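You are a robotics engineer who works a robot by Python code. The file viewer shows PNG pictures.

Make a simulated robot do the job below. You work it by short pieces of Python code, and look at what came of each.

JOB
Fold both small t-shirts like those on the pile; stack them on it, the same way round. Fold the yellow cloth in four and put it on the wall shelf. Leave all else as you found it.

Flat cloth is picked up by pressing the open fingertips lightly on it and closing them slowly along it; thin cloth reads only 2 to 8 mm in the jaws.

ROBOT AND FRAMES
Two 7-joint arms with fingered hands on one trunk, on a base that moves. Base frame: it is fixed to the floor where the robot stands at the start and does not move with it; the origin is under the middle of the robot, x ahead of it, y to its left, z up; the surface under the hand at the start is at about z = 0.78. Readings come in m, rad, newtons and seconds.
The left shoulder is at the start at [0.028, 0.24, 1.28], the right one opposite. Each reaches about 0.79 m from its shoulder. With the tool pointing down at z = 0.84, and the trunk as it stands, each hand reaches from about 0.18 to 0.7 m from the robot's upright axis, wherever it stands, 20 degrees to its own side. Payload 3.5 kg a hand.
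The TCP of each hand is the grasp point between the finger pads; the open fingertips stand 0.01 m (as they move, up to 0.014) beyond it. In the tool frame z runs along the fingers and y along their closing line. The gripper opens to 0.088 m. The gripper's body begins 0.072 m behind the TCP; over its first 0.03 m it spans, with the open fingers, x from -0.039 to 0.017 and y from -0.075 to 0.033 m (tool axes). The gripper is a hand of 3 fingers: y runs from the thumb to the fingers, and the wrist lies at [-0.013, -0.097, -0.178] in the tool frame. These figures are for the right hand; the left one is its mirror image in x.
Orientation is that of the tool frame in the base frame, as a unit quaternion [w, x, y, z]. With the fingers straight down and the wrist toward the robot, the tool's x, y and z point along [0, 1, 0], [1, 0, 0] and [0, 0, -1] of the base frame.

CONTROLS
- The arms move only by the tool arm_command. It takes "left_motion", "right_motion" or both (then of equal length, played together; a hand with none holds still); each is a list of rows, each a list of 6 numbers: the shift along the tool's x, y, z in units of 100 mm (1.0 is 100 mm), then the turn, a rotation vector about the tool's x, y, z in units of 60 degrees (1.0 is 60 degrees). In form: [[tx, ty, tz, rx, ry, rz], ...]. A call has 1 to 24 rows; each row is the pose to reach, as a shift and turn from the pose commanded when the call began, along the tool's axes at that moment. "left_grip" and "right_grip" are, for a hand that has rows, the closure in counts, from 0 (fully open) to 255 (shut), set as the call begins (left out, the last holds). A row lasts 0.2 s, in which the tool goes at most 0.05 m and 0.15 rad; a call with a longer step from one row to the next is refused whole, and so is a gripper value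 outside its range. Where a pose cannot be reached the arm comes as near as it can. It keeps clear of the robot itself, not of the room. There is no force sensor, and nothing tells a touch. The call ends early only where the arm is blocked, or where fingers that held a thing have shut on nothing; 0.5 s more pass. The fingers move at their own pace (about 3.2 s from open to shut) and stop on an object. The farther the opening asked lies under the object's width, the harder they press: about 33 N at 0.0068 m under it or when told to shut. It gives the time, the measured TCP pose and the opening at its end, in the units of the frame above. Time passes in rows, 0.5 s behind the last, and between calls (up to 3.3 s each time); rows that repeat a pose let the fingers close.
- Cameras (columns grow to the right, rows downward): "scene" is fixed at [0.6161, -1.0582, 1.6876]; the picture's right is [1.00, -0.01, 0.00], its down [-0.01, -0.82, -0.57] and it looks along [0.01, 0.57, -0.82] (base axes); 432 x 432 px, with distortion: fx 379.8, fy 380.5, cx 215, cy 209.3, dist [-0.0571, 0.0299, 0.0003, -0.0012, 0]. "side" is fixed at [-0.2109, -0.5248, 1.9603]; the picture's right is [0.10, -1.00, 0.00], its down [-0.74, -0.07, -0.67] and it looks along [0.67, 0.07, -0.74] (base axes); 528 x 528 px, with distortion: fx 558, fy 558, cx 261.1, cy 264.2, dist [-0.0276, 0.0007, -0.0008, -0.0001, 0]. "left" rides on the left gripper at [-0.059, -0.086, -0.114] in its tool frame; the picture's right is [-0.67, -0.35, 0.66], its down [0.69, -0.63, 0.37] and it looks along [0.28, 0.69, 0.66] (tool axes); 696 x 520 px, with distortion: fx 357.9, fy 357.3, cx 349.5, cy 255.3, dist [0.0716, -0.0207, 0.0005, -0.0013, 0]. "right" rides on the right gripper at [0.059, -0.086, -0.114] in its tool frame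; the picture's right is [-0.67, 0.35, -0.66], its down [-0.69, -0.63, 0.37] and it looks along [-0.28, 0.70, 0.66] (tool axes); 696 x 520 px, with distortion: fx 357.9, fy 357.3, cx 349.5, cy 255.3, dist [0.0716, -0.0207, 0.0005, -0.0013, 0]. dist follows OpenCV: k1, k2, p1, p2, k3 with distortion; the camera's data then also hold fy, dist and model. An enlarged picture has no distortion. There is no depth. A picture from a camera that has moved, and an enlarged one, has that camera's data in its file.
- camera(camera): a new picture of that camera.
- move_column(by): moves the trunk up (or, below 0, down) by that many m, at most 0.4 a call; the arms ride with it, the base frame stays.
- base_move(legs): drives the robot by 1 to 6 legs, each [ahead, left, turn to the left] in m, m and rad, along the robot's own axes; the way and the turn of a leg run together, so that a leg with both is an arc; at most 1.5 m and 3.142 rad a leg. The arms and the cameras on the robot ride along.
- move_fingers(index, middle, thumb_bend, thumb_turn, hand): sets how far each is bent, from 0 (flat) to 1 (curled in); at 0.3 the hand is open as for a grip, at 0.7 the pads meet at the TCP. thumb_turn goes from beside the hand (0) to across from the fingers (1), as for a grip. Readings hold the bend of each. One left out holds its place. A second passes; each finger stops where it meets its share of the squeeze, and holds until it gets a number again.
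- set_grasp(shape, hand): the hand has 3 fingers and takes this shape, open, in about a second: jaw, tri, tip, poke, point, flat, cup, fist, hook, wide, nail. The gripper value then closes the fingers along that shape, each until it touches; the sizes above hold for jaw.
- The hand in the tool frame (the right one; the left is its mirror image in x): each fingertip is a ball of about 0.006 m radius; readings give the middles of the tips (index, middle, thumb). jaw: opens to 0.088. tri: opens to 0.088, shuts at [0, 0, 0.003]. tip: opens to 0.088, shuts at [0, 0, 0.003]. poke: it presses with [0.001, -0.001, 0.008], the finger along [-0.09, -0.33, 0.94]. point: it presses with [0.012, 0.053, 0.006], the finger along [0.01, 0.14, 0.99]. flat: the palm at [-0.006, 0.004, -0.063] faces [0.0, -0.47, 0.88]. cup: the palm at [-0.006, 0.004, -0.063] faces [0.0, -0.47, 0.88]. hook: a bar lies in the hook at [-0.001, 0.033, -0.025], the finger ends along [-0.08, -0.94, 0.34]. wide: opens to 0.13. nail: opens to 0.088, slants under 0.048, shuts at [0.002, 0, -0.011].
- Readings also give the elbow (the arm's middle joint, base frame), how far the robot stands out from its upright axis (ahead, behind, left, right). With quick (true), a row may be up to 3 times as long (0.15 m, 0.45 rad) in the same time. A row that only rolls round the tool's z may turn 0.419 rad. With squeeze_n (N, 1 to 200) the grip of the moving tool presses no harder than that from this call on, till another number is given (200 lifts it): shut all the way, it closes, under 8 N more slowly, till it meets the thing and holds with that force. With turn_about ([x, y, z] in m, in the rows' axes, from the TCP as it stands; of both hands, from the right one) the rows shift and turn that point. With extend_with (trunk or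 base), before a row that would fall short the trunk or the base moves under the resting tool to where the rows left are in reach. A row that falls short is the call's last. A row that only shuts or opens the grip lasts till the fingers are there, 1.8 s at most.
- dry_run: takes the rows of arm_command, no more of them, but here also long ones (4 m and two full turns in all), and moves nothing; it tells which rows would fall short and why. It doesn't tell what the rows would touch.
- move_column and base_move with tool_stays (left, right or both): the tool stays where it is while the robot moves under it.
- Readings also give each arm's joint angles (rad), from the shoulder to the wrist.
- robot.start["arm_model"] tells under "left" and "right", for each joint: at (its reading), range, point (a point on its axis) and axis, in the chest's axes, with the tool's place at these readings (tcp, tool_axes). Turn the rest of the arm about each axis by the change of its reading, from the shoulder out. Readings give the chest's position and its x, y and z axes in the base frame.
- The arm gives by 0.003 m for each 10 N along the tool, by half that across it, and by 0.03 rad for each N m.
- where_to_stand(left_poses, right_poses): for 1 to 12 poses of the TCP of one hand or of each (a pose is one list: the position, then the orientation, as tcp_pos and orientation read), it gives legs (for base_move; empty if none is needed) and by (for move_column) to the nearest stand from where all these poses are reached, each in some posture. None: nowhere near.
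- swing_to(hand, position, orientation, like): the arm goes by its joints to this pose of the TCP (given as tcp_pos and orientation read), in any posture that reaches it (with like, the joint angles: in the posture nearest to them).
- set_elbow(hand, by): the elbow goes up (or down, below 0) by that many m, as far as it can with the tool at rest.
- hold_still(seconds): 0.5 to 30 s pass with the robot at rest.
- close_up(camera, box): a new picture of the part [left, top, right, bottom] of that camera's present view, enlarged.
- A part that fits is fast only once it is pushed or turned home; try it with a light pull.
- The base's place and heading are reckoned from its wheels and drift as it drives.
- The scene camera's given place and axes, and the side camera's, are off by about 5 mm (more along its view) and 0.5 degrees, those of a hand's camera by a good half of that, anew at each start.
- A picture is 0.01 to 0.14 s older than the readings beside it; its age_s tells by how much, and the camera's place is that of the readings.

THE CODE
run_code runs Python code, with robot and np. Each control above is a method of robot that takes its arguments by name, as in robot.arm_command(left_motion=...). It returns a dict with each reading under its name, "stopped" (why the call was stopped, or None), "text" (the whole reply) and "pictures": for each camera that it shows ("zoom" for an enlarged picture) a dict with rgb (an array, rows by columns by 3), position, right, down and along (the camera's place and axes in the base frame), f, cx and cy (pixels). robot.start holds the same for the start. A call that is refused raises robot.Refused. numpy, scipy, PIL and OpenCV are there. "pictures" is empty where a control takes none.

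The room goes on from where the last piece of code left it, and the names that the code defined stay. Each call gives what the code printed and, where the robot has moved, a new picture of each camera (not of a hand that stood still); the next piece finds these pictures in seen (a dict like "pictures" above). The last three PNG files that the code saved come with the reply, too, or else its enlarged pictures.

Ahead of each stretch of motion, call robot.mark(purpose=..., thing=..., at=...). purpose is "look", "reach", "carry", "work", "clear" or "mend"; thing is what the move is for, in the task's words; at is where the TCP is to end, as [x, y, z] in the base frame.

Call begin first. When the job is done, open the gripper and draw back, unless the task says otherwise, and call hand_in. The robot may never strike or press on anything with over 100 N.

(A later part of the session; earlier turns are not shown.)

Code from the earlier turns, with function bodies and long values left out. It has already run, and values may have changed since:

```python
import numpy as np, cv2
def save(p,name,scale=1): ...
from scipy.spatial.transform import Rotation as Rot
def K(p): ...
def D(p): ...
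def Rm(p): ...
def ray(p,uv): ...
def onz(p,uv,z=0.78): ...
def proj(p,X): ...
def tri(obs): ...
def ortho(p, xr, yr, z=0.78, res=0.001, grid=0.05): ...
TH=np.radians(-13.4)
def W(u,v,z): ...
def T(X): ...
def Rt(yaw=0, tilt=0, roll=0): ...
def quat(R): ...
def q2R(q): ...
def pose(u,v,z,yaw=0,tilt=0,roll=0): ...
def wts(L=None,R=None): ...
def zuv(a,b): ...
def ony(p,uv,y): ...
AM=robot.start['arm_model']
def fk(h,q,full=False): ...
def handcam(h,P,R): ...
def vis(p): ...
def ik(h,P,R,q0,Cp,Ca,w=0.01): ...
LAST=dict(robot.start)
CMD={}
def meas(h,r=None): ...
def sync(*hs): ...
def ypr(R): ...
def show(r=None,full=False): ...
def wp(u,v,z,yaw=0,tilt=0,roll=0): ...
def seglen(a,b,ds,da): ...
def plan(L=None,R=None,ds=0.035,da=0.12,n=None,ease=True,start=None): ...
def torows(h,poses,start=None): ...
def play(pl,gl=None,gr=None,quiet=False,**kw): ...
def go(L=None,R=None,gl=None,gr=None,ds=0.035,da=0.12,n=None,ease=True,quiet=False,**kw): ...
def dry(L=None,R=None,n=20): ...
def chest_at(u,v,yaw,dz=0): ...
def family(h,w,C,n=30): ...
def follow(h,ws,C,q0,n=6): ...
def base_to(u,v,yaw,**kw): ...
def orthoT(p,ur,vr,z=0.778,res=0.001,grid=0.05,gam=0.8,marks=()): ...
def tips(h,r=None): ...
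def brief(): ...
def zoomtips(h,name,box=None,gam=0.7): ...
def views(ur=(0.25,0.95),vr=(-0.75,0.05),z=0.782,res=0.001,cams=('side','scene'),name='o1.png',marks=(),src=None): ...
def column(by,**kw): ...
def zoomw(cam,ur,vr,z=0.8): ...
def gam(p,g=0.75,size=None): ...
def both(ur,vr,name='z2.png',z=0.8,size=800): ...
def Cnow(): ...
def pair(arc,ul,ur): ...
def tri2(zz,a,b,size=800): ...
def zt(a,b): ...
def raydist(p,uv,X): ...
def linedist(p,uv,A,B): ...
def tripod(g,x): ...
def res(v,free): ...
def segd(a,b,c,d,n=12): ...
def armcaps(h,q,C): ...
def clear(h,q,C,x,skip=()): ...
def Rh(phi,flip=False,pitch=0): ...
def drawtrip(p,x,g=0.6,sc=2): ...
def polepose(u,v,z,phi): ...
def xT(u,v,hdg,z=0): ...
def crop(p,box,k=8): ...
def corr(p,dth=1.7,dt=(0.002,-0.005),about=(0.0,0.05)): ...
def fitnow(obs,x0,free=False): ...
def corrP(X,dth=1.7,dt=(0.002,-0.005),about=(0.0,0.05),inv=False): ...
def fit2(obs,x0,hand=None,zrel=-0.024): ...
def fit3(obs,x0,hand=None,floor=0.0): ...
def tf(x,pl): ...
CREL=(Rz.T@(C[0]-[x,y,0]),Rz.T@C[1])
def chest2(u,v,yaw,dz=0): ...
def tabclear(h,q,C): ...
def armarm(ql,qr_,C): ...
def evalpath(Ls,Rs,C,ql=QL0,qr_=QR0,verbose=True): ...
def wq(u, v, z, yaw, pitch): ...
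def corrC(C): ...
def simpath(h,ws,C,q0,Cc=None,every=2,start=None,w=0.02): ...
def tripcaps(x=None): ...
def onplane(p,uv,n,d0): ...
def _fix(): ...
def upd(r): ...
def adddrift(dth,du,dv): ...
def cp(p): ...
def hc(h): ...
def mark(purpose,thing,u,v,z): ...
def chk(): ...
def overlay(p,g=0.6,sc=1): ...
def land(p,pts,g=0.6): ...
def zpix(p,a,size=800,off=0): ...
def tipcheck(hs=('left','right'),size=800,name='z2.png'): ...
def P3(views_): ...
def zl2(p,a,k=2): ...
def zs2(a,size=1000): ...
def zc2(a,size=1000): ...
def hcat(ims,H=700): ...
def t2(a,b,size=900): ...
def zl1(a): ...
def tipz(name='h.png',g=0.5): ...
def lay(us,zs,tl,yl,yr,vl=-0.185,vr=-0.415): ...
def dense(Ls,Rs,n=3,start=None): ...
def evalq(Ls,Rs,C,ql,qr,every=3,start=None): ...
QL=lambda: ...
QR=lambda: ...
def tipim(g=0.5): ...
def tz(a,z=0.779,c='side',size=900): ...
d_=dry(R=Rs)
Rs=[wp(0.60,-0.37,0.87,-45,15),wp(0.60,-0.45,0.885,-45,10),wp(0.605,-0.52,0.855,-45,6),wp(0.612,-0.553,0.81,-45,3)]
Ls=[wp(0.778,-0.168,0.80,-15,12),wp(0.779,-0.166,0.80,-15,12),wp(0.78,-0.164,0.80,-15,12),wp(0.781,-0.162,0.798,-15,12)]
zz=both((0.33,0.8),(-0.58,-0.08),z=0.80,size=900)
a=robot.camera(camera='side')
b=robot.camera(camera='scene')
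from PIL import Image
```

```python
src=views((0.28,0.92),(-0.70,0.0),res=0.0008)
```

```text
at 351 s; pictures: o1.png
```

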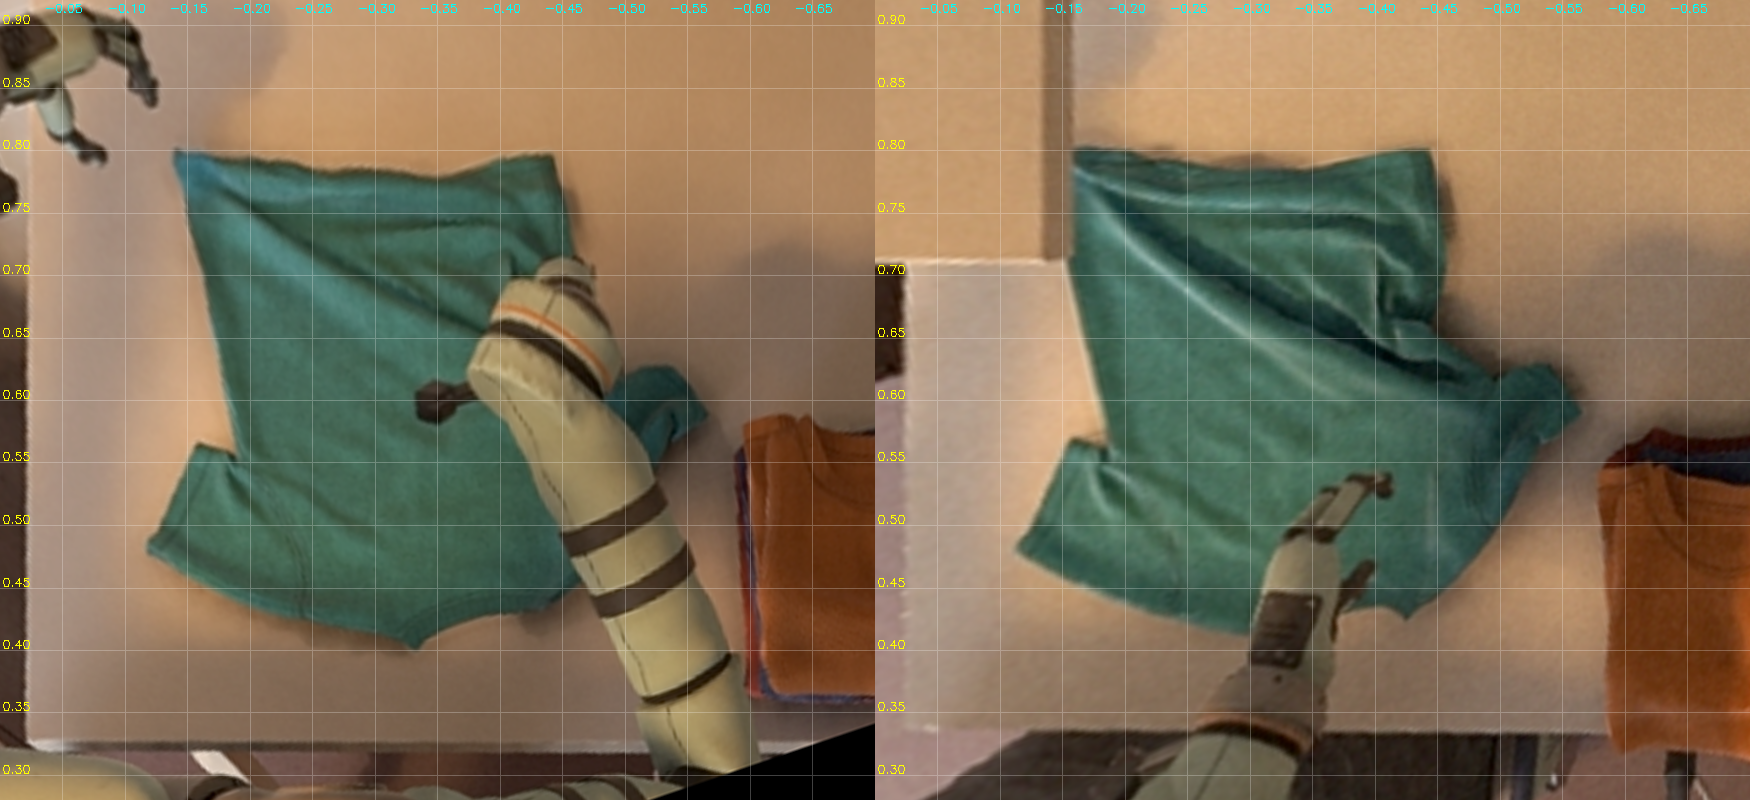

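```python
zz=both((0.47,0.70),(-0.62,-0.42),z=0.79,size=900)
p=hc('right'); Image.fromarray(overlay(p)).save('h.png') if isinstance(overlay(p),np.ndarray) else print(type(overlay(p)))
```

```text
at 351 s; pictures: z2.png, h.png
```

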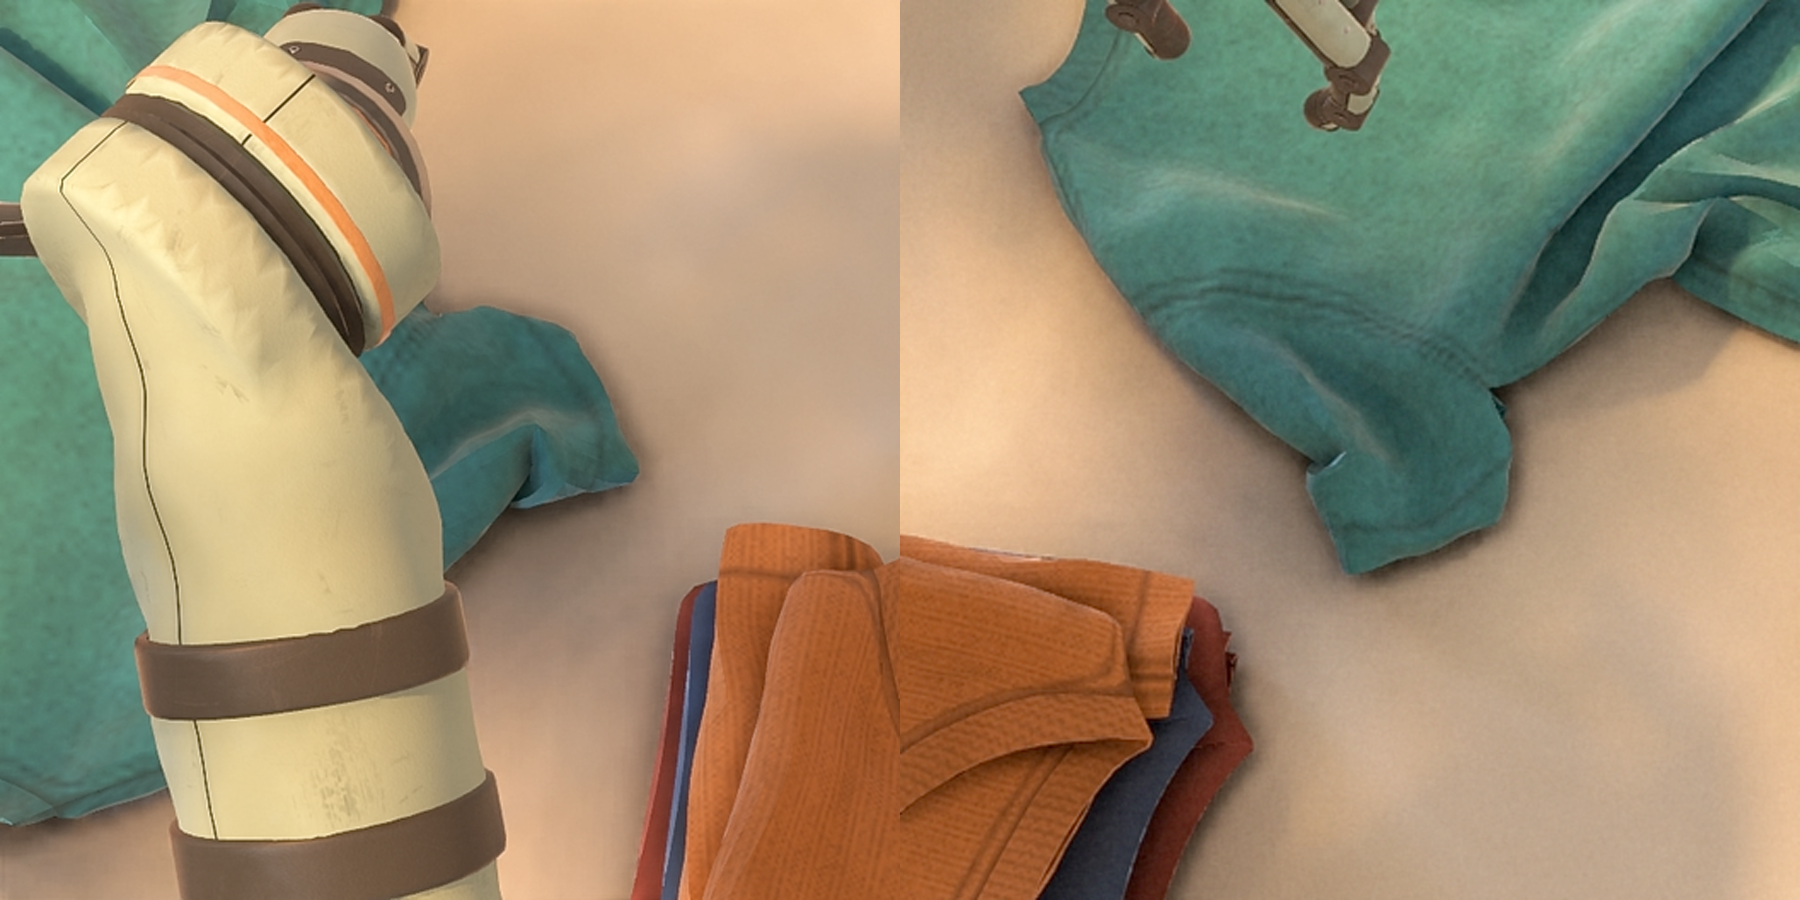

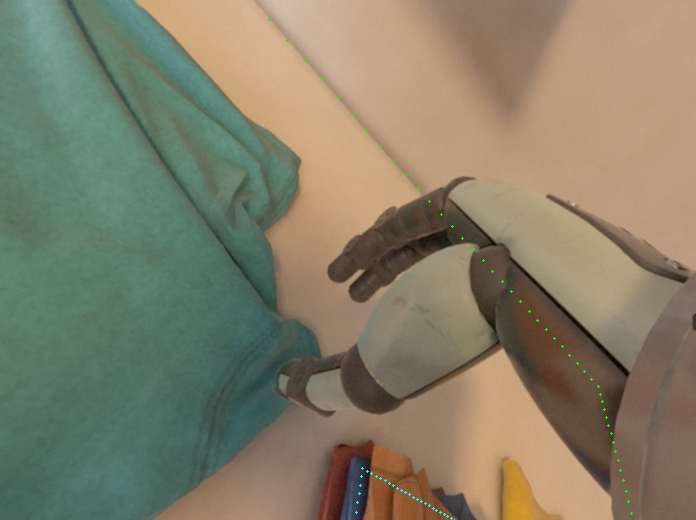

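```python
print('cuff top',t2((636,480),(455,572)),'cuff mid',t2((572,335),(607,522)),'kink',t2((520,505),(408,475)))
for h in ('left','right'):
    q=np.array(LAST[h+'_joint angles']); print(h,np.array(AM[h]['range']).round(2).tolist())
Cn=Cnow(); print(T(Cn[0]), CREL[0], T(chest2(0.077,-0.118,-5.1,0)[0]))
for yaw in (-25,-33):
  C2=chest2(0.10,-0.17,yaw,T(Cn[0])[2]-T(chest2(0.077,-0.118,-5.1,0)[0])[2])
  print('base',yaw)
  for w in [wp(0.785,-0.435,0.79,-55,15),wp(0.82,-0.435,0.80,-55,25),wp(0.80,-0.31,0.81,-55,20)]:
    f=family('left',w,C2,12); print(' L',T(w[0]).round(2),len(f)); 
    for s in f[::max(1,len(f)//3)]: print('    ',s.round(2).tolist())
```

```text
cuff top ([0.45, -0.625, 0.995], 0.061) cuff mid ([0.479, -0.603, 0.995], 0.0625) kink ([0.43, -0.603, 1.001], 0.0637)
left [[-1.15, 2.97], [-0.4, 2.57], [-2.57, 2.57], [0.03, 2.51], [-2.86, 2.86], [-2.86, 2.86], [-3.0, 3.0]]
right [[-1.15, 2.97], [-0.4, 2.57], [-2.57, 2.57], [0.03, 2.51], [-2.86, 2.86], [-2.86, 2.86], [-3.0, 3.0]]
[ 0.09850753 -0.1224166   1.1444    ] [0.01314235 0.00194129 1.1435    ] [ 0.09026289 -0.11723468  1.1435    ]
base -25
 L [ 0.79 -0.44  0.79] 0
 L [ 0.82 -0.44  0.8 ] 0
 L [ 0.8  -0.31  0.81] 9
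     [1.18, -0.23, 1.26, 1.05, 0.4, -1.25, -0.95, 0.44, -0.17, 0.98, 0.17]
     [0.97, 0.61, -0.74, 1.04, 1.26, -0.55, -0.03, 0.53, 0.02, 0.99, 1.01]
     [1.39, 0.77, -1.72, 1.05, 0.68, -0.03, 1.08, 0.57, 0.01, 1.09, 0.84]
base -33
 L [ 0.79 -0.44  0.79] 9
     [0.98, 0.17, 0.02, 0.78, -2.86, 0.83, 2.54, 0.49, -0.13, 0.96, 0.0]
     [1.07, 0.44, -0.72, 0.79, -2.4, 0.6, 3.0, 0.54, -0.1, 1.0, 0.0]
     [1.55, 0.52, -2.15, 0.79, 2.66, 0.02, -0.44, 0.56, -0.13, 1.1, 0.2]
 L [ 0.82 -0.44  0.8 ] 11
     [1.03, 0.28, -0.17, 0.61, 1.08, -0.51, -0.48, 0.52, -0.12, 0.98, 0.58]
     [1.35, -0.07, 1.71, 0.63, 2.86, 0.79, 1.42, 0.48, -0.21, 1.02, 0.0]
     [1.37, 0.53, -1.76, 0.62, -2.02, -0.08, -2.36, 0.56, -0.11, 1.06, 0.59]
     [1.46, 0.49, -2.11, 0.62, -1.48, -0.21, -2.51, 0.56, -0.13, 1.08, 0.46]
 L [ 0.8  -0.31  0.81] 11
     [0.7, 0.19, 0.33, 1.25, 0.91, -1.14, -0.35, 0.46, -0.07, 0.9, 0.59]
     [0.91, 0.92, -0.93, 1.26, -2.24, 0.4, -3.0, 0.56, 0.05, 1.02, 0.0]
     [1.59, -0.11, 2.2, 1.26, 2.44, 1.32, 0.93, 0.47, -0.24, 1.07, 0.29]
     [1.66, 0.86, -2.36, 1.26, -0.9, -0.41, -2.98, 0.59, -0.04, 1.16, 0.03]
at 351 s; pictures: none, as the robot has not moved
```

```python
Cn=Cnow()
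ql0=np.array([1.0,0.9,-0.9,1.2,1.24,-0.5,0.0]); 
Ls=[wp(0.77,-0.153,0.84,-70,12),wp(0.77,-0.153,0.79,-70,12),wp(0.772,-0.105,0.80,-80,12),wp(0.772,-0.125,0.84,-80,12),wp(0.772,-0.165,0.85,-80,14),wp(0.772,-0.20,0.81,-80,20)]
Rs=[wp(0.506,-0.136,0.85,68,5),wp(0.506,-0.136,0.79,68,5),wp(0.52,-0.03,0.80,60,5),wp(0.52,-0.07,0.88,65,5),wp(0.52,-0.17,0.91,72,10),wp(0.52,-0.275,0.82,80,18)]
ql,qr=evalq(Ls,Rs,Cn,QL(),QR())
for s in family('left',Ls[1],Cn,20)[::2]: print(s.round(2).tolist())
```

```text
L [ 0.76 -0.14  0.86] e0.000 [ 1.9  0.4 -2.6  0.9  0.9  0.5  1.3] el [0.48 0.06 1.18] tab 0.08 | R [ 0.53 -0.34  0.89] e0.000 [ 0.5  0.7 -0.2  2.2  1.2 -1.8  0.8] el [ 0.24 -0.54  0.92] trip 0.18 tab 0.08 | aa 0.218 cam/palm
 L [ 0.77 -0.15  0.85] e0.000 [ 1.7  0.3 -2.6  0.6  0.6  0.8  1.4] el [0.48 0.05 1.13] tab 0.08 | R [ 0.52 -0.21  0.87] e0.000 [ 0.6  0.5 -0.5  2.1  1.3 -1.7  0.4] el [ 0.27 -0.48  0.9 ] trip 0.18 tab 0.08 | aa 0.140 cam/palm
 L [ 0.77 -0.15  0.79] e0.015 [ 1.4  0.2 -1.6  0.2 -0.6  0.9  1.5] el [0.46 0.04 1.05] tab 0.08 | R [ 0.51 -0.13  0.79] e0.000 [ 0.6  0.3 -0.6  1.8  1.2 -1.5  0. ] el [ 0.27 -0.43  0.88] trip 0.18 tab 0.06 | aa 0.103 fore/palm
 L [ 0.77 -0.11  0.82] e0.019 [ 1.4  0.3 -1.5  0.2 -0.7  1.1  1.3] el [0.47 0.06 1.06] tab 0.11 | R [ 0.52 -0.05  0.84] e0.000 [ 0.7  0.1 -0.7  1.7  1.1 -1.6  0.3] el [ 0.31 -0.36  0.9 ] trip 0.18 tab 0.06 | aa 0.048 fore/palm
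 L [ 0.77 -0.16  0.85] e0.019 [ 1.5  0.2 -1.5  0.2 -0.8  1.1  1.4] el [0.46 0.04 1.08] tab 0.07 | R [ 0.52 -0.16  0.91] e0.000 [ 0.7  0.4 -0.4  1.9  1.6 -1.7  0.2] el [ 0.31 -0.45  0.92] trip 0.18 tab 0.08 | aa 0.103 fore/palm
 L [ 0.77 -0.2   0.81] e0.034 [ 1.4  0.2 -1.5  0.2 -0.6  0.9  1.3] el [0.45 0.03 1.05] tab 0.09 | R [ 0.52 -0.28  0.82] e0.000 [ 0.5  0.4 -0.2  1.7  1.9 -1.7 -0.5] el [ 0.24 -0.48  0.89] trip 0.18 tab 0.07 | aa 0.163 fing/fing
at 351 s; pictures: none, as the robot has not moved
```

```python
dz0=0.0
def Cat(u,v,yaw):
    x,y,h=LAST['robot x, y, heading']; C=Cnow(); Rz=Rot.from_euler('z',TH+np.radians(yaw)-h).as_matrix()
    return Rz@(C[0]-[x,y,0])+W(u,v,0),Rz@C[1]
C2=Cat(0.10,-0.145,-21)
ql,e,pp=ik('left',*CMD['left'],np.array([1.1,0.9,-1.0,1.3,1.2,-0.5,0.3]),*C2); print(ql.round(2),e,T(pp[3]).round(2),T(pp[1]).round(2))
qr,e,pp=ik('right',*CMD['right'],QR(),*C2); print(qr.round(2),e,T(pp[3]).round(2),T(pp[1]).round(2),clear('right',qr,C2,None))
ql,qr=evalq(Ls,Rs,C2,ql,qr)
print('right fold')
st={'left':Ls[-1],'right':Rs[-1]}
Ls2=[wp(0.772,-0.25,0.86,-70,15),wp(0.775,-0.385,0.84,-62,15),wp(0.775,-0.385,0.79,-62,15),wp(0.775,-0.36,0.84,-62,15),wp(0.775,-0.32,0.85,-65,15),wp(0.775,-0.28,0.81,-70,20)]
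Rs2=[wp(0.52,-0.32,0.88,50,10),wp(0.52,-0.46,0.85,-40,5),wp(0.52,-0.46,0.79,-50,5),wp(0.52,-0.41,0.88,-50,5),wp(0.52,-0.31,0.91,-50,10),wp(0.52,-0.205,0.82,-50,15)]
ql,qr=evalq(Ls2,Rs2,C2,ql,qr,start=st)
print('right fold, thumb outside')
Rs2=[wp(0.52,-0.32,0.88,80,10),wp(0.52,-0.46,0.85,75,0),wp(0.52,-0.46,0.79,75,0),wp(0.52,-0.41,0.88,75,5),wp(0.52,-0.31,0.91,75,10),wp(0.52,-0.205,0.82,75,15)]
ql,qr=evalq(Ls2,Rs2,C2,ql,np.array([0.5,0.4,-0.2,1.7,1.9,-1.7,-0.5]),start=st)
```

```text
[ 0.97  1.14 -0.97  1.65  1.17 -0.7   0.64] 7.519958912229774e-08 [0.51 0.2  1.07] [0.26 0.05 1.15]
[ 0.74  0.52 -0.34  1.97  1.13 -1.95  1.09] 5.835474083017797e-09 [ 0.22 -0.57  0.94] [ 0.08 -0.39  1.14] (np.float64(0.131), 'upper5')
 L [ 0.76 -0.14  0.86] e0.000 [ 1.   1.1 -1.   1.5  1.5 -0.6  0.2] el [0.52 0.19 1.07] tab 0.08 | R [ 0.53 -0.34  0.89] e0.000 [ 0.7  0.4 -0.5  2.   1.2 -1.8  0.8] el [ 0.23 -0.53  0.92] trip 0.13 tab 0.08 | aa 0.218 cam/palm
 L [ 0.77 -0.15  0.85] e0.000 [ 1.   1.  -0.9  1.4  1.8 -0.7 -0.3] el [0.52 0.17 1.05] tab 0.08 | R [ 0.52 -0.21  0.87] e0.000 [ 0.8  0.2 -0.7  1.9  1.2 -1.6  0.4] el [ 0.26 -0.48  0.91] trip 0.13 tab 0.09 | aa 0.140 cam/palm
 L [ 0.77 -0.15  0.79] e0.000 [ 0.9  0.9 -0.8  1.1  2.  -0.8 -0.6] el [0.51 0.14 1.01] tab 0.08 | R [ 0.51 -0.13  0.79] e0.000 [ 0.8  0.  -0.8  1.6  1.2 -1.4 -0. ] el [ 0.26 -0.42  0.9 ] trip 0.13 tab 0.07 | aa 0.118 cam/palm
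 L [ 0.77 -0.11  0.82] e0.000 [ 0.9  0.9 -0.7  1.1  2.2 -1.1 -0.8] el [0.51 0.16 1.03] tab 0.11 | R [ 0.52 -0.05  0.84] e0.000 [ 0.9 -0.2 -0.9  1.4  1.  -1.4  0.2] el [ 0.29 -0.36  0.93] trip 0.13 tab 0.09 | aa 0.094 fore/palm
 L [ 0.77 -0.16  0.85] e0.000 [ 1.   0.9 -0.8  1.1  2.2 -1.  -0.7] el [0.53 0.14 1.03] tab 0.07 | R [ 0.52 -0.16  0.91] e0.000 [ 0.9  0.1 -0.6  1.7  1.5 -1.7  0.1] el [ 0.3  -0.45  0.93] trip 0.13 tab 0.10 | aa 0.139 cam/fing
 L [ 0.77 -0.2   0.81] e0.000 [ 1.   0.7 -0.7  1.   2.2 -0.9 -0.9] el [0.52 0.1  1.  ] tab 0.08 | R [ 0.52 -0.28  0.82] e0.000 [ 0.7  0.2 -0.4  1.5  1.8 -1.7 -0.5] el [ 0.23 -0.49  0.9 ] trip 0.13 tab 0.08 | aa 0.183 fing/fing
right fold
 L [ 0.77 -0.25  0.86] e0.000 [ 1.1  0.8 -1.   1.2  1.8 -0.7 -0.3] el [0.54 0.09 1.04] tab 0.07 | R [ 0.52 -0.32  0.88] e0.000 [ 0.6  0.3 -0.4  1.9  1.4 -1.7  0.2] el [ 0.21 -0.51  0.89] trip 0.13 tab 0.09 | aa 0.165 cam/fing
 L [ 0.77 -0.3   0.85] e0.000 [ 1.2  0.6 -1.   1.   1.7 -0.7 -0.2] el [0.54 0.04 1.04] tab 0.08 | R [ 0.52 -0.38  0.87] e0.000 [ 0.5  0.3 -0.3  2.1  0.9 -1.8  0.6] el [ 0.18 -0.49  0.87] trip 0.13 tab 0.10 | aa 0.159 cam/palm
 L [ 0.77 -0.35  0.84] e0.000 [ 1.3  0.5 -1.1  0.8  1.6 -0.6 -0.2] el [ 0.54 -0.01  1.05] tab 0.08 | R [ 0.52 -0.43  0.86] e0.000 [ 0.4  0.1 -0.3  2.1  0.5 -1.9  1. ] el [ 0.17 -0.44  0.86] trip 0.13 tab 0.09 | aa 0.148 cam/palm
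 L [ 0.78 -0.38  0.79] e0.000 [ 1.3  0.2 -0.9  0.3  1.8 -0.6 -0.6] el [ 0.5  -0.09  1.03] tab 0.07 | R [ 0.52 -0.46  0.79] e0.000 [ 0.4 -0.  -0.3  1.8  0.1 -1.9  1.5] el [ 0.17 -0.41  0.85] trip 0.13 tab 0.07 | aa 0.121 cam/cam
 L [ 0.78 -0.33  0.85] e0.000 [ 1.2  0.5 -1.   0.9  1.6 -0.6 -0.1] el [0.54 0.01 1.04] tab 0.08 | R [ 0.52 -0.34  0.9 ] e0.000 [ 0.5 -0.4 -0.5  1.9 -0.1 -2.3  1.6] el [ 0.21 -0.31  0.88] trip 0.13 tab 0.10 | aa 0.103 fore/cam
 L [ 0.78 -0.28  0.81] e0.000 [ 1.   0.6 -0.8  1.   1.9 -0.7 -0.6] el [0.52 0.05 1.  ] tab 0.08 | R [ 0.52 -0.2   0.82] e0.000 [ 0.5 -0.4 -0.9  1.4 -0.1 -2.3  2.1] el [ 0.21 -0.29  0.89] trip 0.13 tab 0.08 | aa 0.058 upper/fore
right fold, thumb outside
 L [ 0.77 -0.28  0.86] e0.000 [ 1.1  0.7 -0.9  1.1  1.7 -0.7 -0.3] el [0.54 0.07 1.04] tab 0.07 | R [ 0.52 -0.35  0.87] e0.000 [ 0.8  0.4 -0.4  1.6  1.9 -1.9 -0.3] el [ 0.25 -0.54  0.94] trip 0.13 tab 0.06 | aa 0.160 cam/palm
 L [ 0.77 -0.38  0.84] e0.000 [ 1.3  0.4 -1.   0.7  1.6 -0.6 -0.2] el [ 0.53 -0.04  1.04] tab 0.09 | R [ 0.52 -0.45  0.85] e0.000 [ 0.8  0.5 -0.4  1.5  2.  -2.  -0.4] el [ 0.23 -0.58  0.95] trip 0.13 tab 0.06 | aa 0.142 cam/palm
 L [ 0.78 -0.38  0.81] e0.000 [ 1.3  0.3 -0.9  0.6  1.6 -0.6 -0.4] el [ 0.52 -0.06  1.03] tab 0.09 | R [ 0.52 -0.44  0.82] e0.000 [ 0.7  0.5 -0.3  1.5  1.9 -1.9 -0.5] el [ 0.23 -0.56  0.94] trip 0.13 tab 0.04 | aa 0.137 cam/palm
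 L [ 0.78 -0.35  0.84] e0.000 [ 1.2  0.5 -1.   0.9  1.6 -0.6 -0.1] el [ 0.54 -0.    1.04] tab 0.09 | R [ 0.52 -0.38  0.89] e0.000 [ 0.8  0.5 -0.4  1.7  2.  -1.9 -0.2] el [ 0.24 -0.56  0.95] trip 0.13 tab 0.06 | aa 0.121 cam/fing
 L [ 0.78 -0.31  0.84] e0.000 [ 1.2  0.6 -0.9  1.   1.7 -0.7 -0.3] el [0.54 0.04 1.03] tab 0.09 | R [ 0.52 -0.28  0.89] e0.000 [ 0.8  0.3 -0.5  1.7  1.8 -1.8 -0.2] el [ 0.26 -0.51  0.92] trip 0.13 tab 0.08 | aa 0.103 cam/fing
 L [ 0.78 -0.28  0.81] e0.000 [ 1.   0.6 -0.8  1.   1.8 -0.7 -0.6] el [0.52 0.05 1.  ] tab 0.08 | R [ 0.52 -0.2   0.82] e0.000 [ 0.7  0.1 -0.5  1.6  1.5 -1.6 -0.4] el [ 0.24 -0.45  0.89] trip 0.13 tab 0.07 | aa 0.100 cam/palm
at 351 s; pictures: none, as the robot has not moved
```

```python
mark('reach','green t-shirt',0.77,-0.153,0.79)
r=upd(robot.set_elbow(hand='left',by=-0.09)); sync(); show(); chk()
r=base_to(0.10,-0.145,-21,tool_stays='both'); chk()
zz=tipcheck(('left','right'),size=900)
```

```text
t 353.1 stopped: None
  left uvz [ 0.7593 -0.1289  0.8702] ypr [-44.9  11.8  -0. ] w 0.0407 cmd-meas [0. 0. 0.] elbow [0.48 0.13 1.18] q [1.75, 0.6, -2.04, 1.12, -1.06, 0.15, 3.05]
  right uvz [ 0.5496 -0.4695  0.9205] ypr [-4.9  2.8 -0.3] w 0.0403 cmd-meas [0. 0. 0.] elbow [ 0.22 -0.58  0.95] q [0.45, 0.79, -0.04, 2.11, 1.24, -1.92, 1.12]
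  base [ 0.077 -0.118] -5.1 chest [ 0.098 -0.122  1.145] out [0.72, 0.26, 0.36, 0.52] trunk [-0.222, 0.232]
trip R (np.float64(0.179), 'upper5') L (np.float64(0.606), 'upper5') tab 0.078 0.084 aa (np.float64(0.31097035508179527), 'cam/cam')
t 356.0 stopped: None
  left uvz [ 0.7616 -0.1322  0.87  ] ypr [-45.4  11.9   0. ] w 0.0407 cmd-meas [0. 0. 0.] elbow [0.55 0.09 1.25] q [1.97, 1.0, -2.52, 1.64, -0.62, -0.3, 2.98]
  right uvz [ 0.55   -0.4714  0.9206] ypr [-5.4  2.9 -0.1] w 0.0403 cmd-meas [0. 0. 0.] elbow [ 0.22 -0.57  0.94] q [0.75, 0.54, -0.36, 1.98, 1.14, -1.94, 1.12]
  base [ 0.102 -0.144] -21.3 chest [ 0.122 -0.153  1.146] out [0.66, 0.26, 0.46, 0.43] trunk [-0.223, 0.232]
trip R (np.float64(0.133), 'upper5') L (np.float64(0.585), 'upper5') tab 0.074 0.082 aa (np.float64(0.31178128039159336), 'cam/cam')
at 356 s; pictures: scene, left, side, z2.png
```

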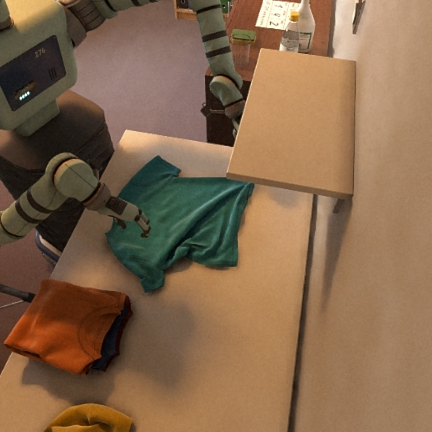

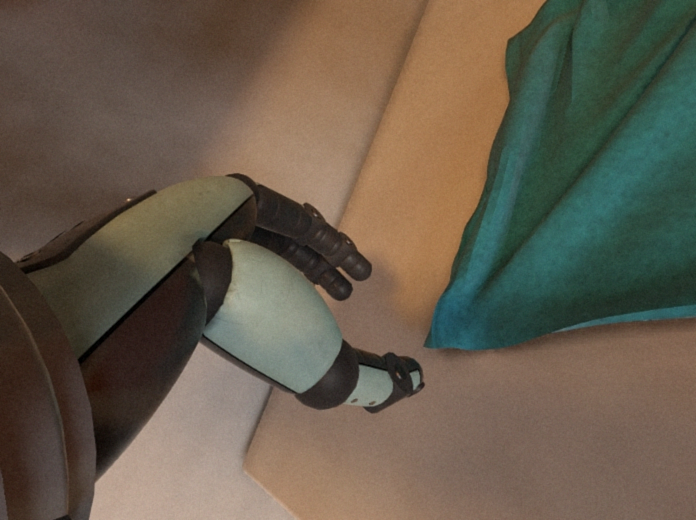

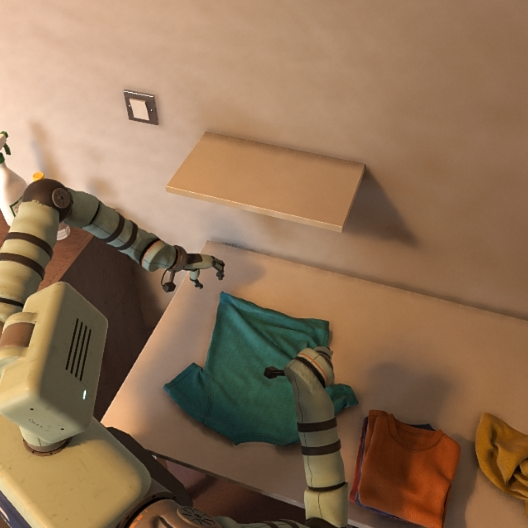

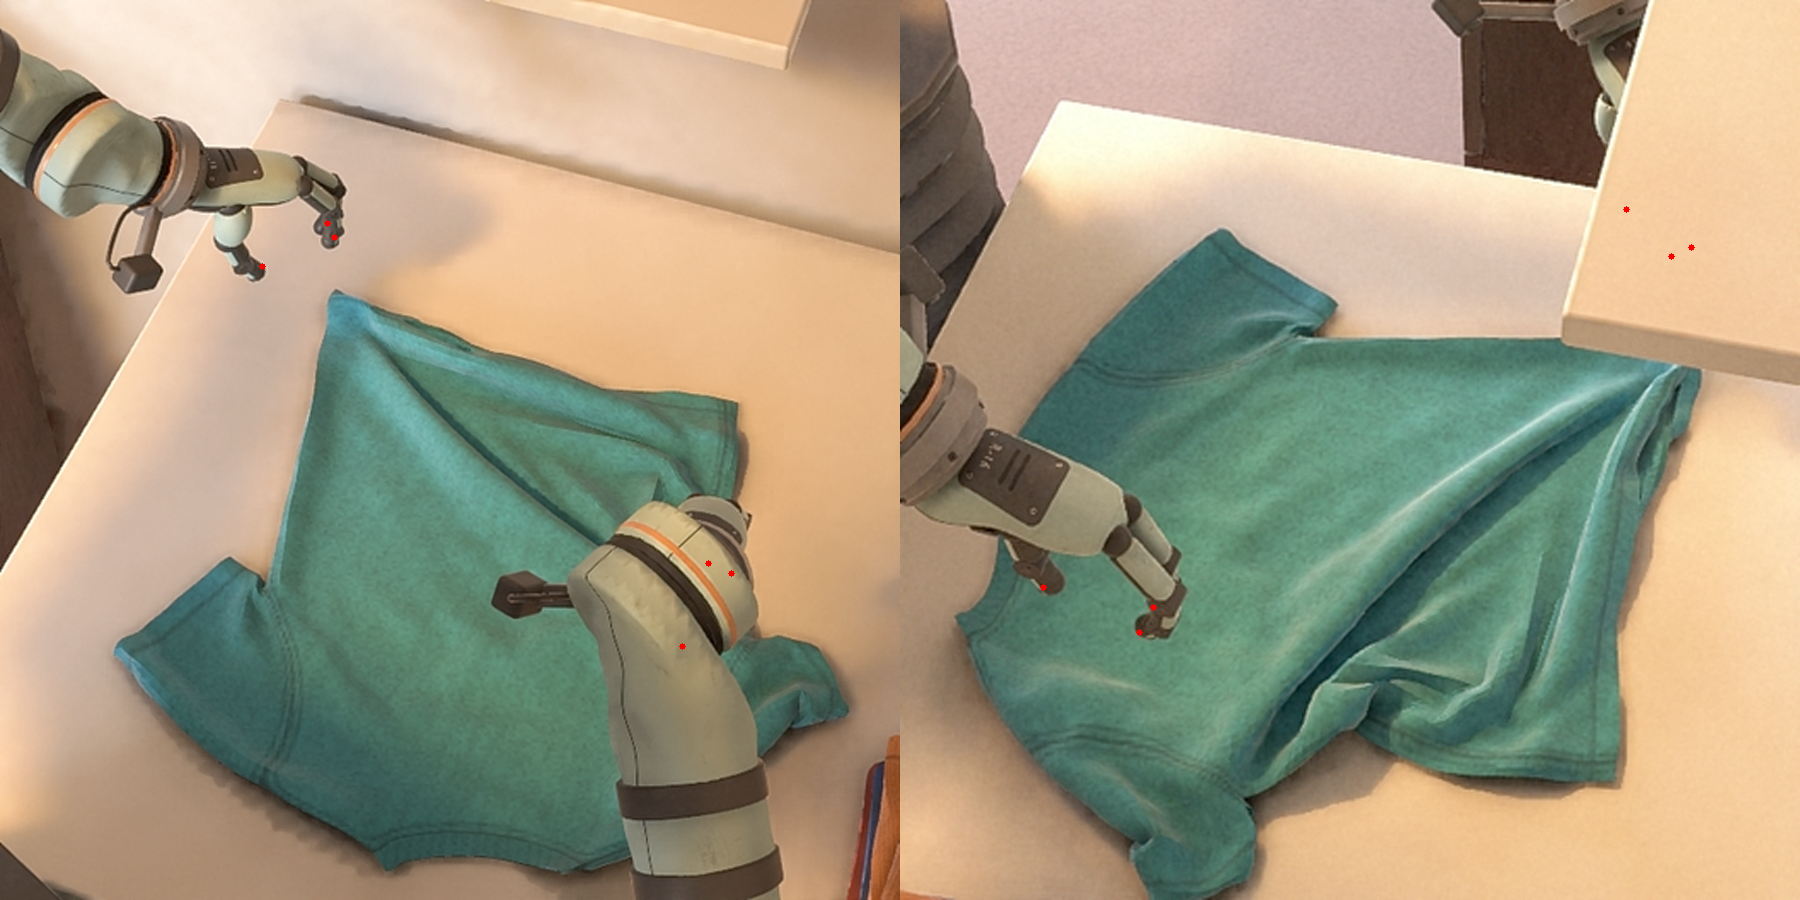

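```python
p=cp(seen['left']); print('left hem corner by hand cam',T(onz(p,(426,347),0.784)).round(3),'right',T(onz(p,(508,40),0.784)).round(3),'table corner',T(onz(p,(245,470),0.781)).round(3))
r=upd(robot.set_elbow(hand='left',by=-0.17)); sync(); show(); chk()
```

```text
left hem corner by hand cam [ 0.799 -0.15   0.784] right [ 0.796 -0.45   0.784] table corner [ 0.962 -0.029  0.781]
t 357.9 stopped: None
  left uvz [ 0.7616 -0.1319  0.8704] ypr [-45.6  11.8   0.2] w 0.0407 cmd-meas [0. 0. 0.] elbow [0.53 0.19 1.15] q [1.32, 1.24, -1.51, 1.66, 1.03, -0.44, 0.9]
  right uvz [ 0.55   -0.4713  0.9209] ypr [-5.4  2.9 -0.1] w 0.0403 cmd-meas [0. 0. 0.] elbow [ 0.22 -0.57  0.94] q [0.74, 0.54, -0.36, 1.98, 1.14, -1.94, 1.12]
  base [ 0.102 -0.144] -21.3 chest [ 0.122 -0.152  1.146] out [0.66, 0.26, 0.54, 0.43] trunk [-0.223, 0.232]
trip R (np.float64(0.133), 'upper5') L (np.float64(0.59), 'upper5') tab 0.076 0.082 aa (np.float64(0.3119006625702087), 'cam/cam')
at 358 s; pictures: scene, side
```

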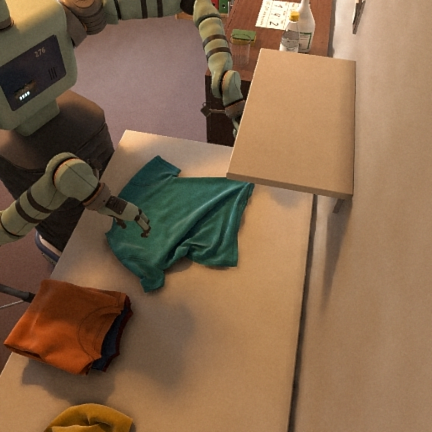

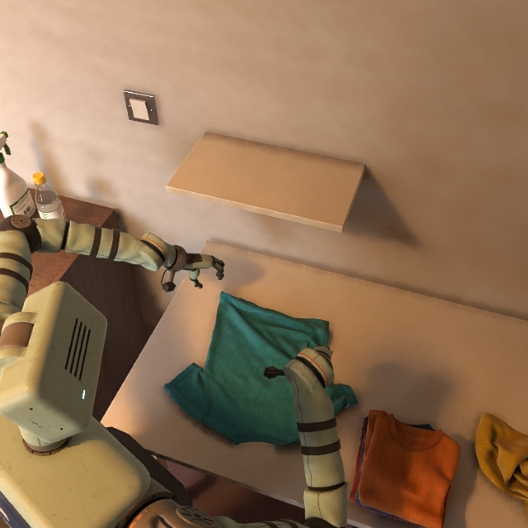

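```python
mark('reach','green t-shirt',0.77,-0.158,0.79)
r=go([wp(0.765,-0.145,0.85,-58,12),wp(0.769,-0.158,0.82,-70,12)],[wp(0.52,-0.25,0.89,45,5),wp(0.505,-0.14,0.82,66,5)]); chk()
pl_=hc('left'); pr_=hc('right')
Image.fromarray(np.hstack([gam(pl_,0.6),gam(pr_,0.6)])).save('h.png')
```

```text
t 361.4 stopped: None
  left uvz [ 0.77 -0.16  0.82] ypr [-70.   12.2  -0.2] w 0.0407 cmd-meas [-0.001  0.002  0.   ] elbow [0.53 0.15 1.08] q [1.12, 1.01, -1.23, 1.24, 2.23, -0.57, -0.68]
  right uvz [ 0.5047 -0.1408  0.8194] ypr [66.   4.9 -0. ] w 0.0403 cmd-meas [0.0003 0.0008 0.0006] elbow [ 0.29 -0.47  0.94] q [0.93, 0.19, -0.98, 1.66, 1.28, -1.31, 0.16]
  base [ 0.102 -0.144] -21.3 chest [ 0.123 -0.152  1.145] out [0.67, 0.26, 0.5, 0.31] trunk [-0.223, 0.232]
trip R (np.float64(0.135), 'upper5') L (np.float64(0.592), 'upper5') tab 0.099 0.100 aa (np.float64(0.1203535168027134), 'cam/palm')
at 361 s; pictures: scene, right, left, side, h.png
```

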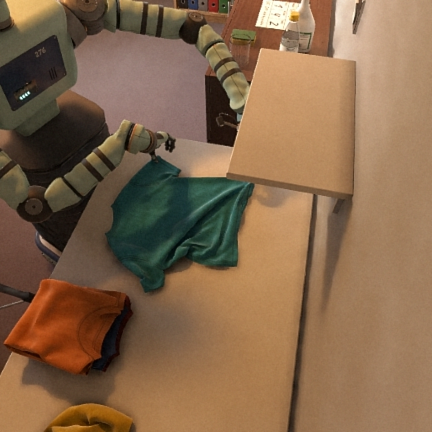

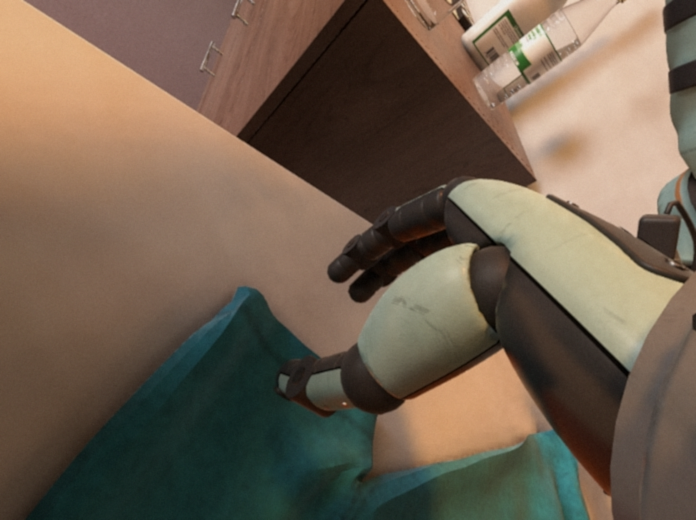

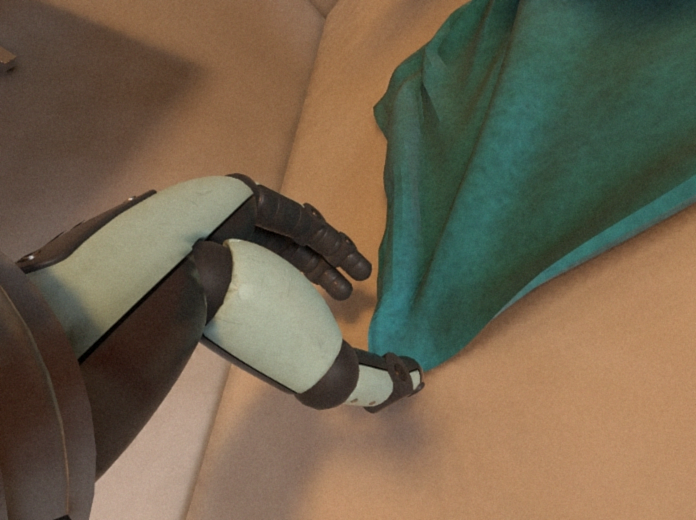

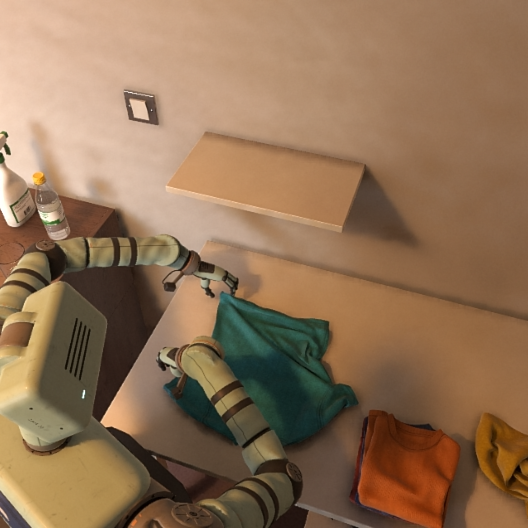

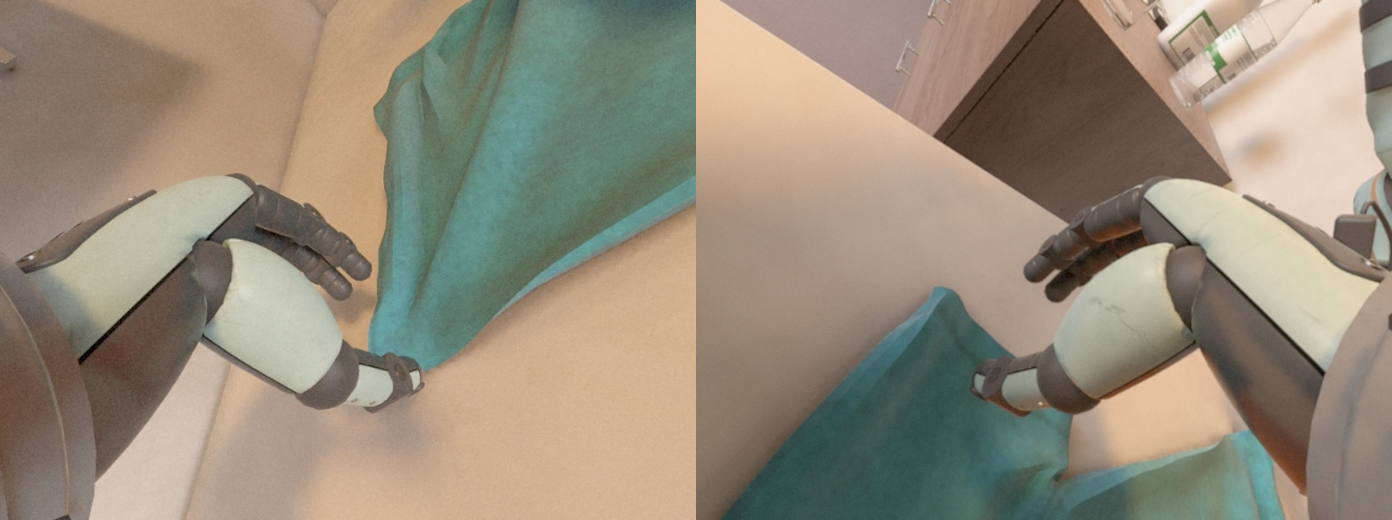

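```python
def land(z=0.785,name='h.png',hs=('left','right'),g=0.6,off={}):
    ims=[]
    for h in hs:
        p=hc(h); im=gam(p,g).copy(); tp=tips(h); o=np.array(off.get(h,(0,0)))
        for t_ in tp:
            q=proj(p,np.array([W(t_[0]+o[0],t_[1]+o[1],z)]))[0]; cv2.circle(im,(int(round(q[0])),int(round(q[1]))),4,(255,0,0),-1)
        ims.append(im)
    Image.fromarray(np.hstack(ims)).save(name)
land()
for q in [(370,330),(380,250),(387,170),(440,362),(497,315),(600,255)]: print('L',q,T(onz(pl_,q,0.785)).round(3))
for q in [(243,287),(280,322),(315,355),(375,420),(190,338)]: print('R',q,T(onz(pr_,q,0.785)).round(3))
print(tips('left').round(3),tips('right').round(3))
```

```text
L (370, 330) [ 0.798 -0.183  0.785]
L (380, 250) [ 0.789 -0.239  0.785]
L (387, 170) [ 0.78  -0.319  0.785]
L (440, 362) [ 0.757 -0.151  0.785]
L (497, 315) [ 0.727 -0.163  0.785]
L (600, 255) [ 0.686 -0.17   0.785]
R (243, 287) [ 0.478 -0.121  0.785]
R (280, 322) [ 0.5   -0.132  0.785]
R (315, 355) [ 0.522 -0.143  0.785]
R (375, 420) [ 0.564 -0.168  0.785]
R (190, 338) [ 0.46  -0.15   0.785]
[[ 0.774 -0.186  0.822]
 [ 0.787 -0.181  0.823]
 [ 0.761 -0.135  0.812]] [[ 0.511 -0.114  0.818]
 [ 0.524 -0.12   0.818]
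 [ 0.493 -0.166  0.814]]
at 361 s; pictures: h.png
```

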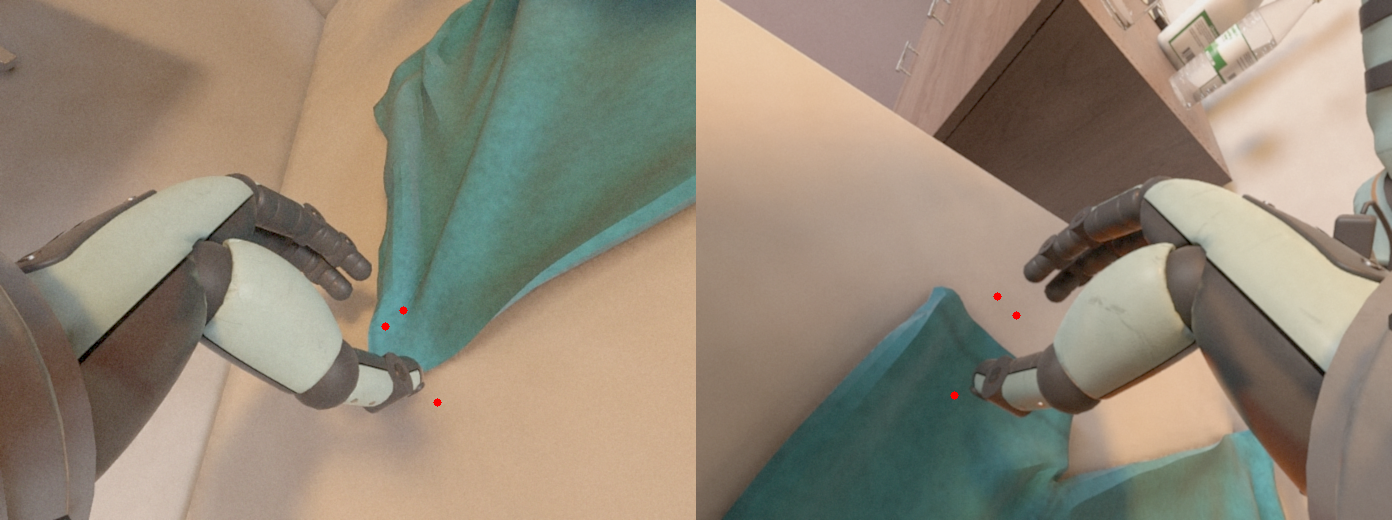

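```python
def fw(u,v,yaw,d): return u+d*np.cos(np.radians(yaw)),v+d*np.sin(np.radians(yaw))
r=go([wp(0.767,-0.159,0.7895,-72,4)],[wp(0.502,-0.140,0.7895,66,0)],n=4,quiet=True); brief()
r=go([wp(*fw(0.767,-0.159,-72,0.005),0.7895,-72,4)],[wp(*fw(0.502,-0.140,66,-0.006),0.7895,66,0)],gl=255,gr=255,n=8,ease=False,squeeze_n=12); brief(); tipz()
```

```text
l z 0.7916 d 0.0021 w 0.0410 tips [[0.0254, 0.0033], [0.0259, 0.0029], [-0.0274, 0.0022]] | r z 0.7909 d 0.0014 w 0.0407 tips [[0.0272, 0.0037], [0.0264, 0.0039], [-0.028, 0.0027]]
t 366.5 stopped: None
  left uvz [ 0.7691 -0.1654  0.7917] ypr [-71.9   4.2   0.2] w 0.0 cmd-meas [-0.0005  0.0017 -0.0022] elbow [0.54 0.12 1.07] q [1.19, 0.91, -1.32, 1.12, 2.18, -0.67, -0.6]
  right uvz [ 0.4987 -0.1452  0.7911] ypr [66.1  0.1  0.1] w 0.0 cmd-meas [ 0.0008 -0.0003 -0.0016] elbow [ 0.29 -0.46  0.94] q [0.93, 0.17, -1.03, 1.6, 1.26, -1.33, 0.17]
  base [ 0.102 -0.144] -21.3 chest [ 0.121 -0.152  1.145] out [0.66, 0.26, 0.47, 0.31] trunk [-0.223, 0.232]
l z 0.7917 d 0.0022 w 0.0000 tips [[0.0016, 0.0027], [-0.0006, 0.0043], [-0.011, 0.0026]] | r z 0.7911 d 0.0016 w 0.0000 tips [[-0.0021, 0.0024], [0.0019, 0.0037], [-0.0097, 0.0022]]
at 366 s; pictures: scene, right, left, side, h.png
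```

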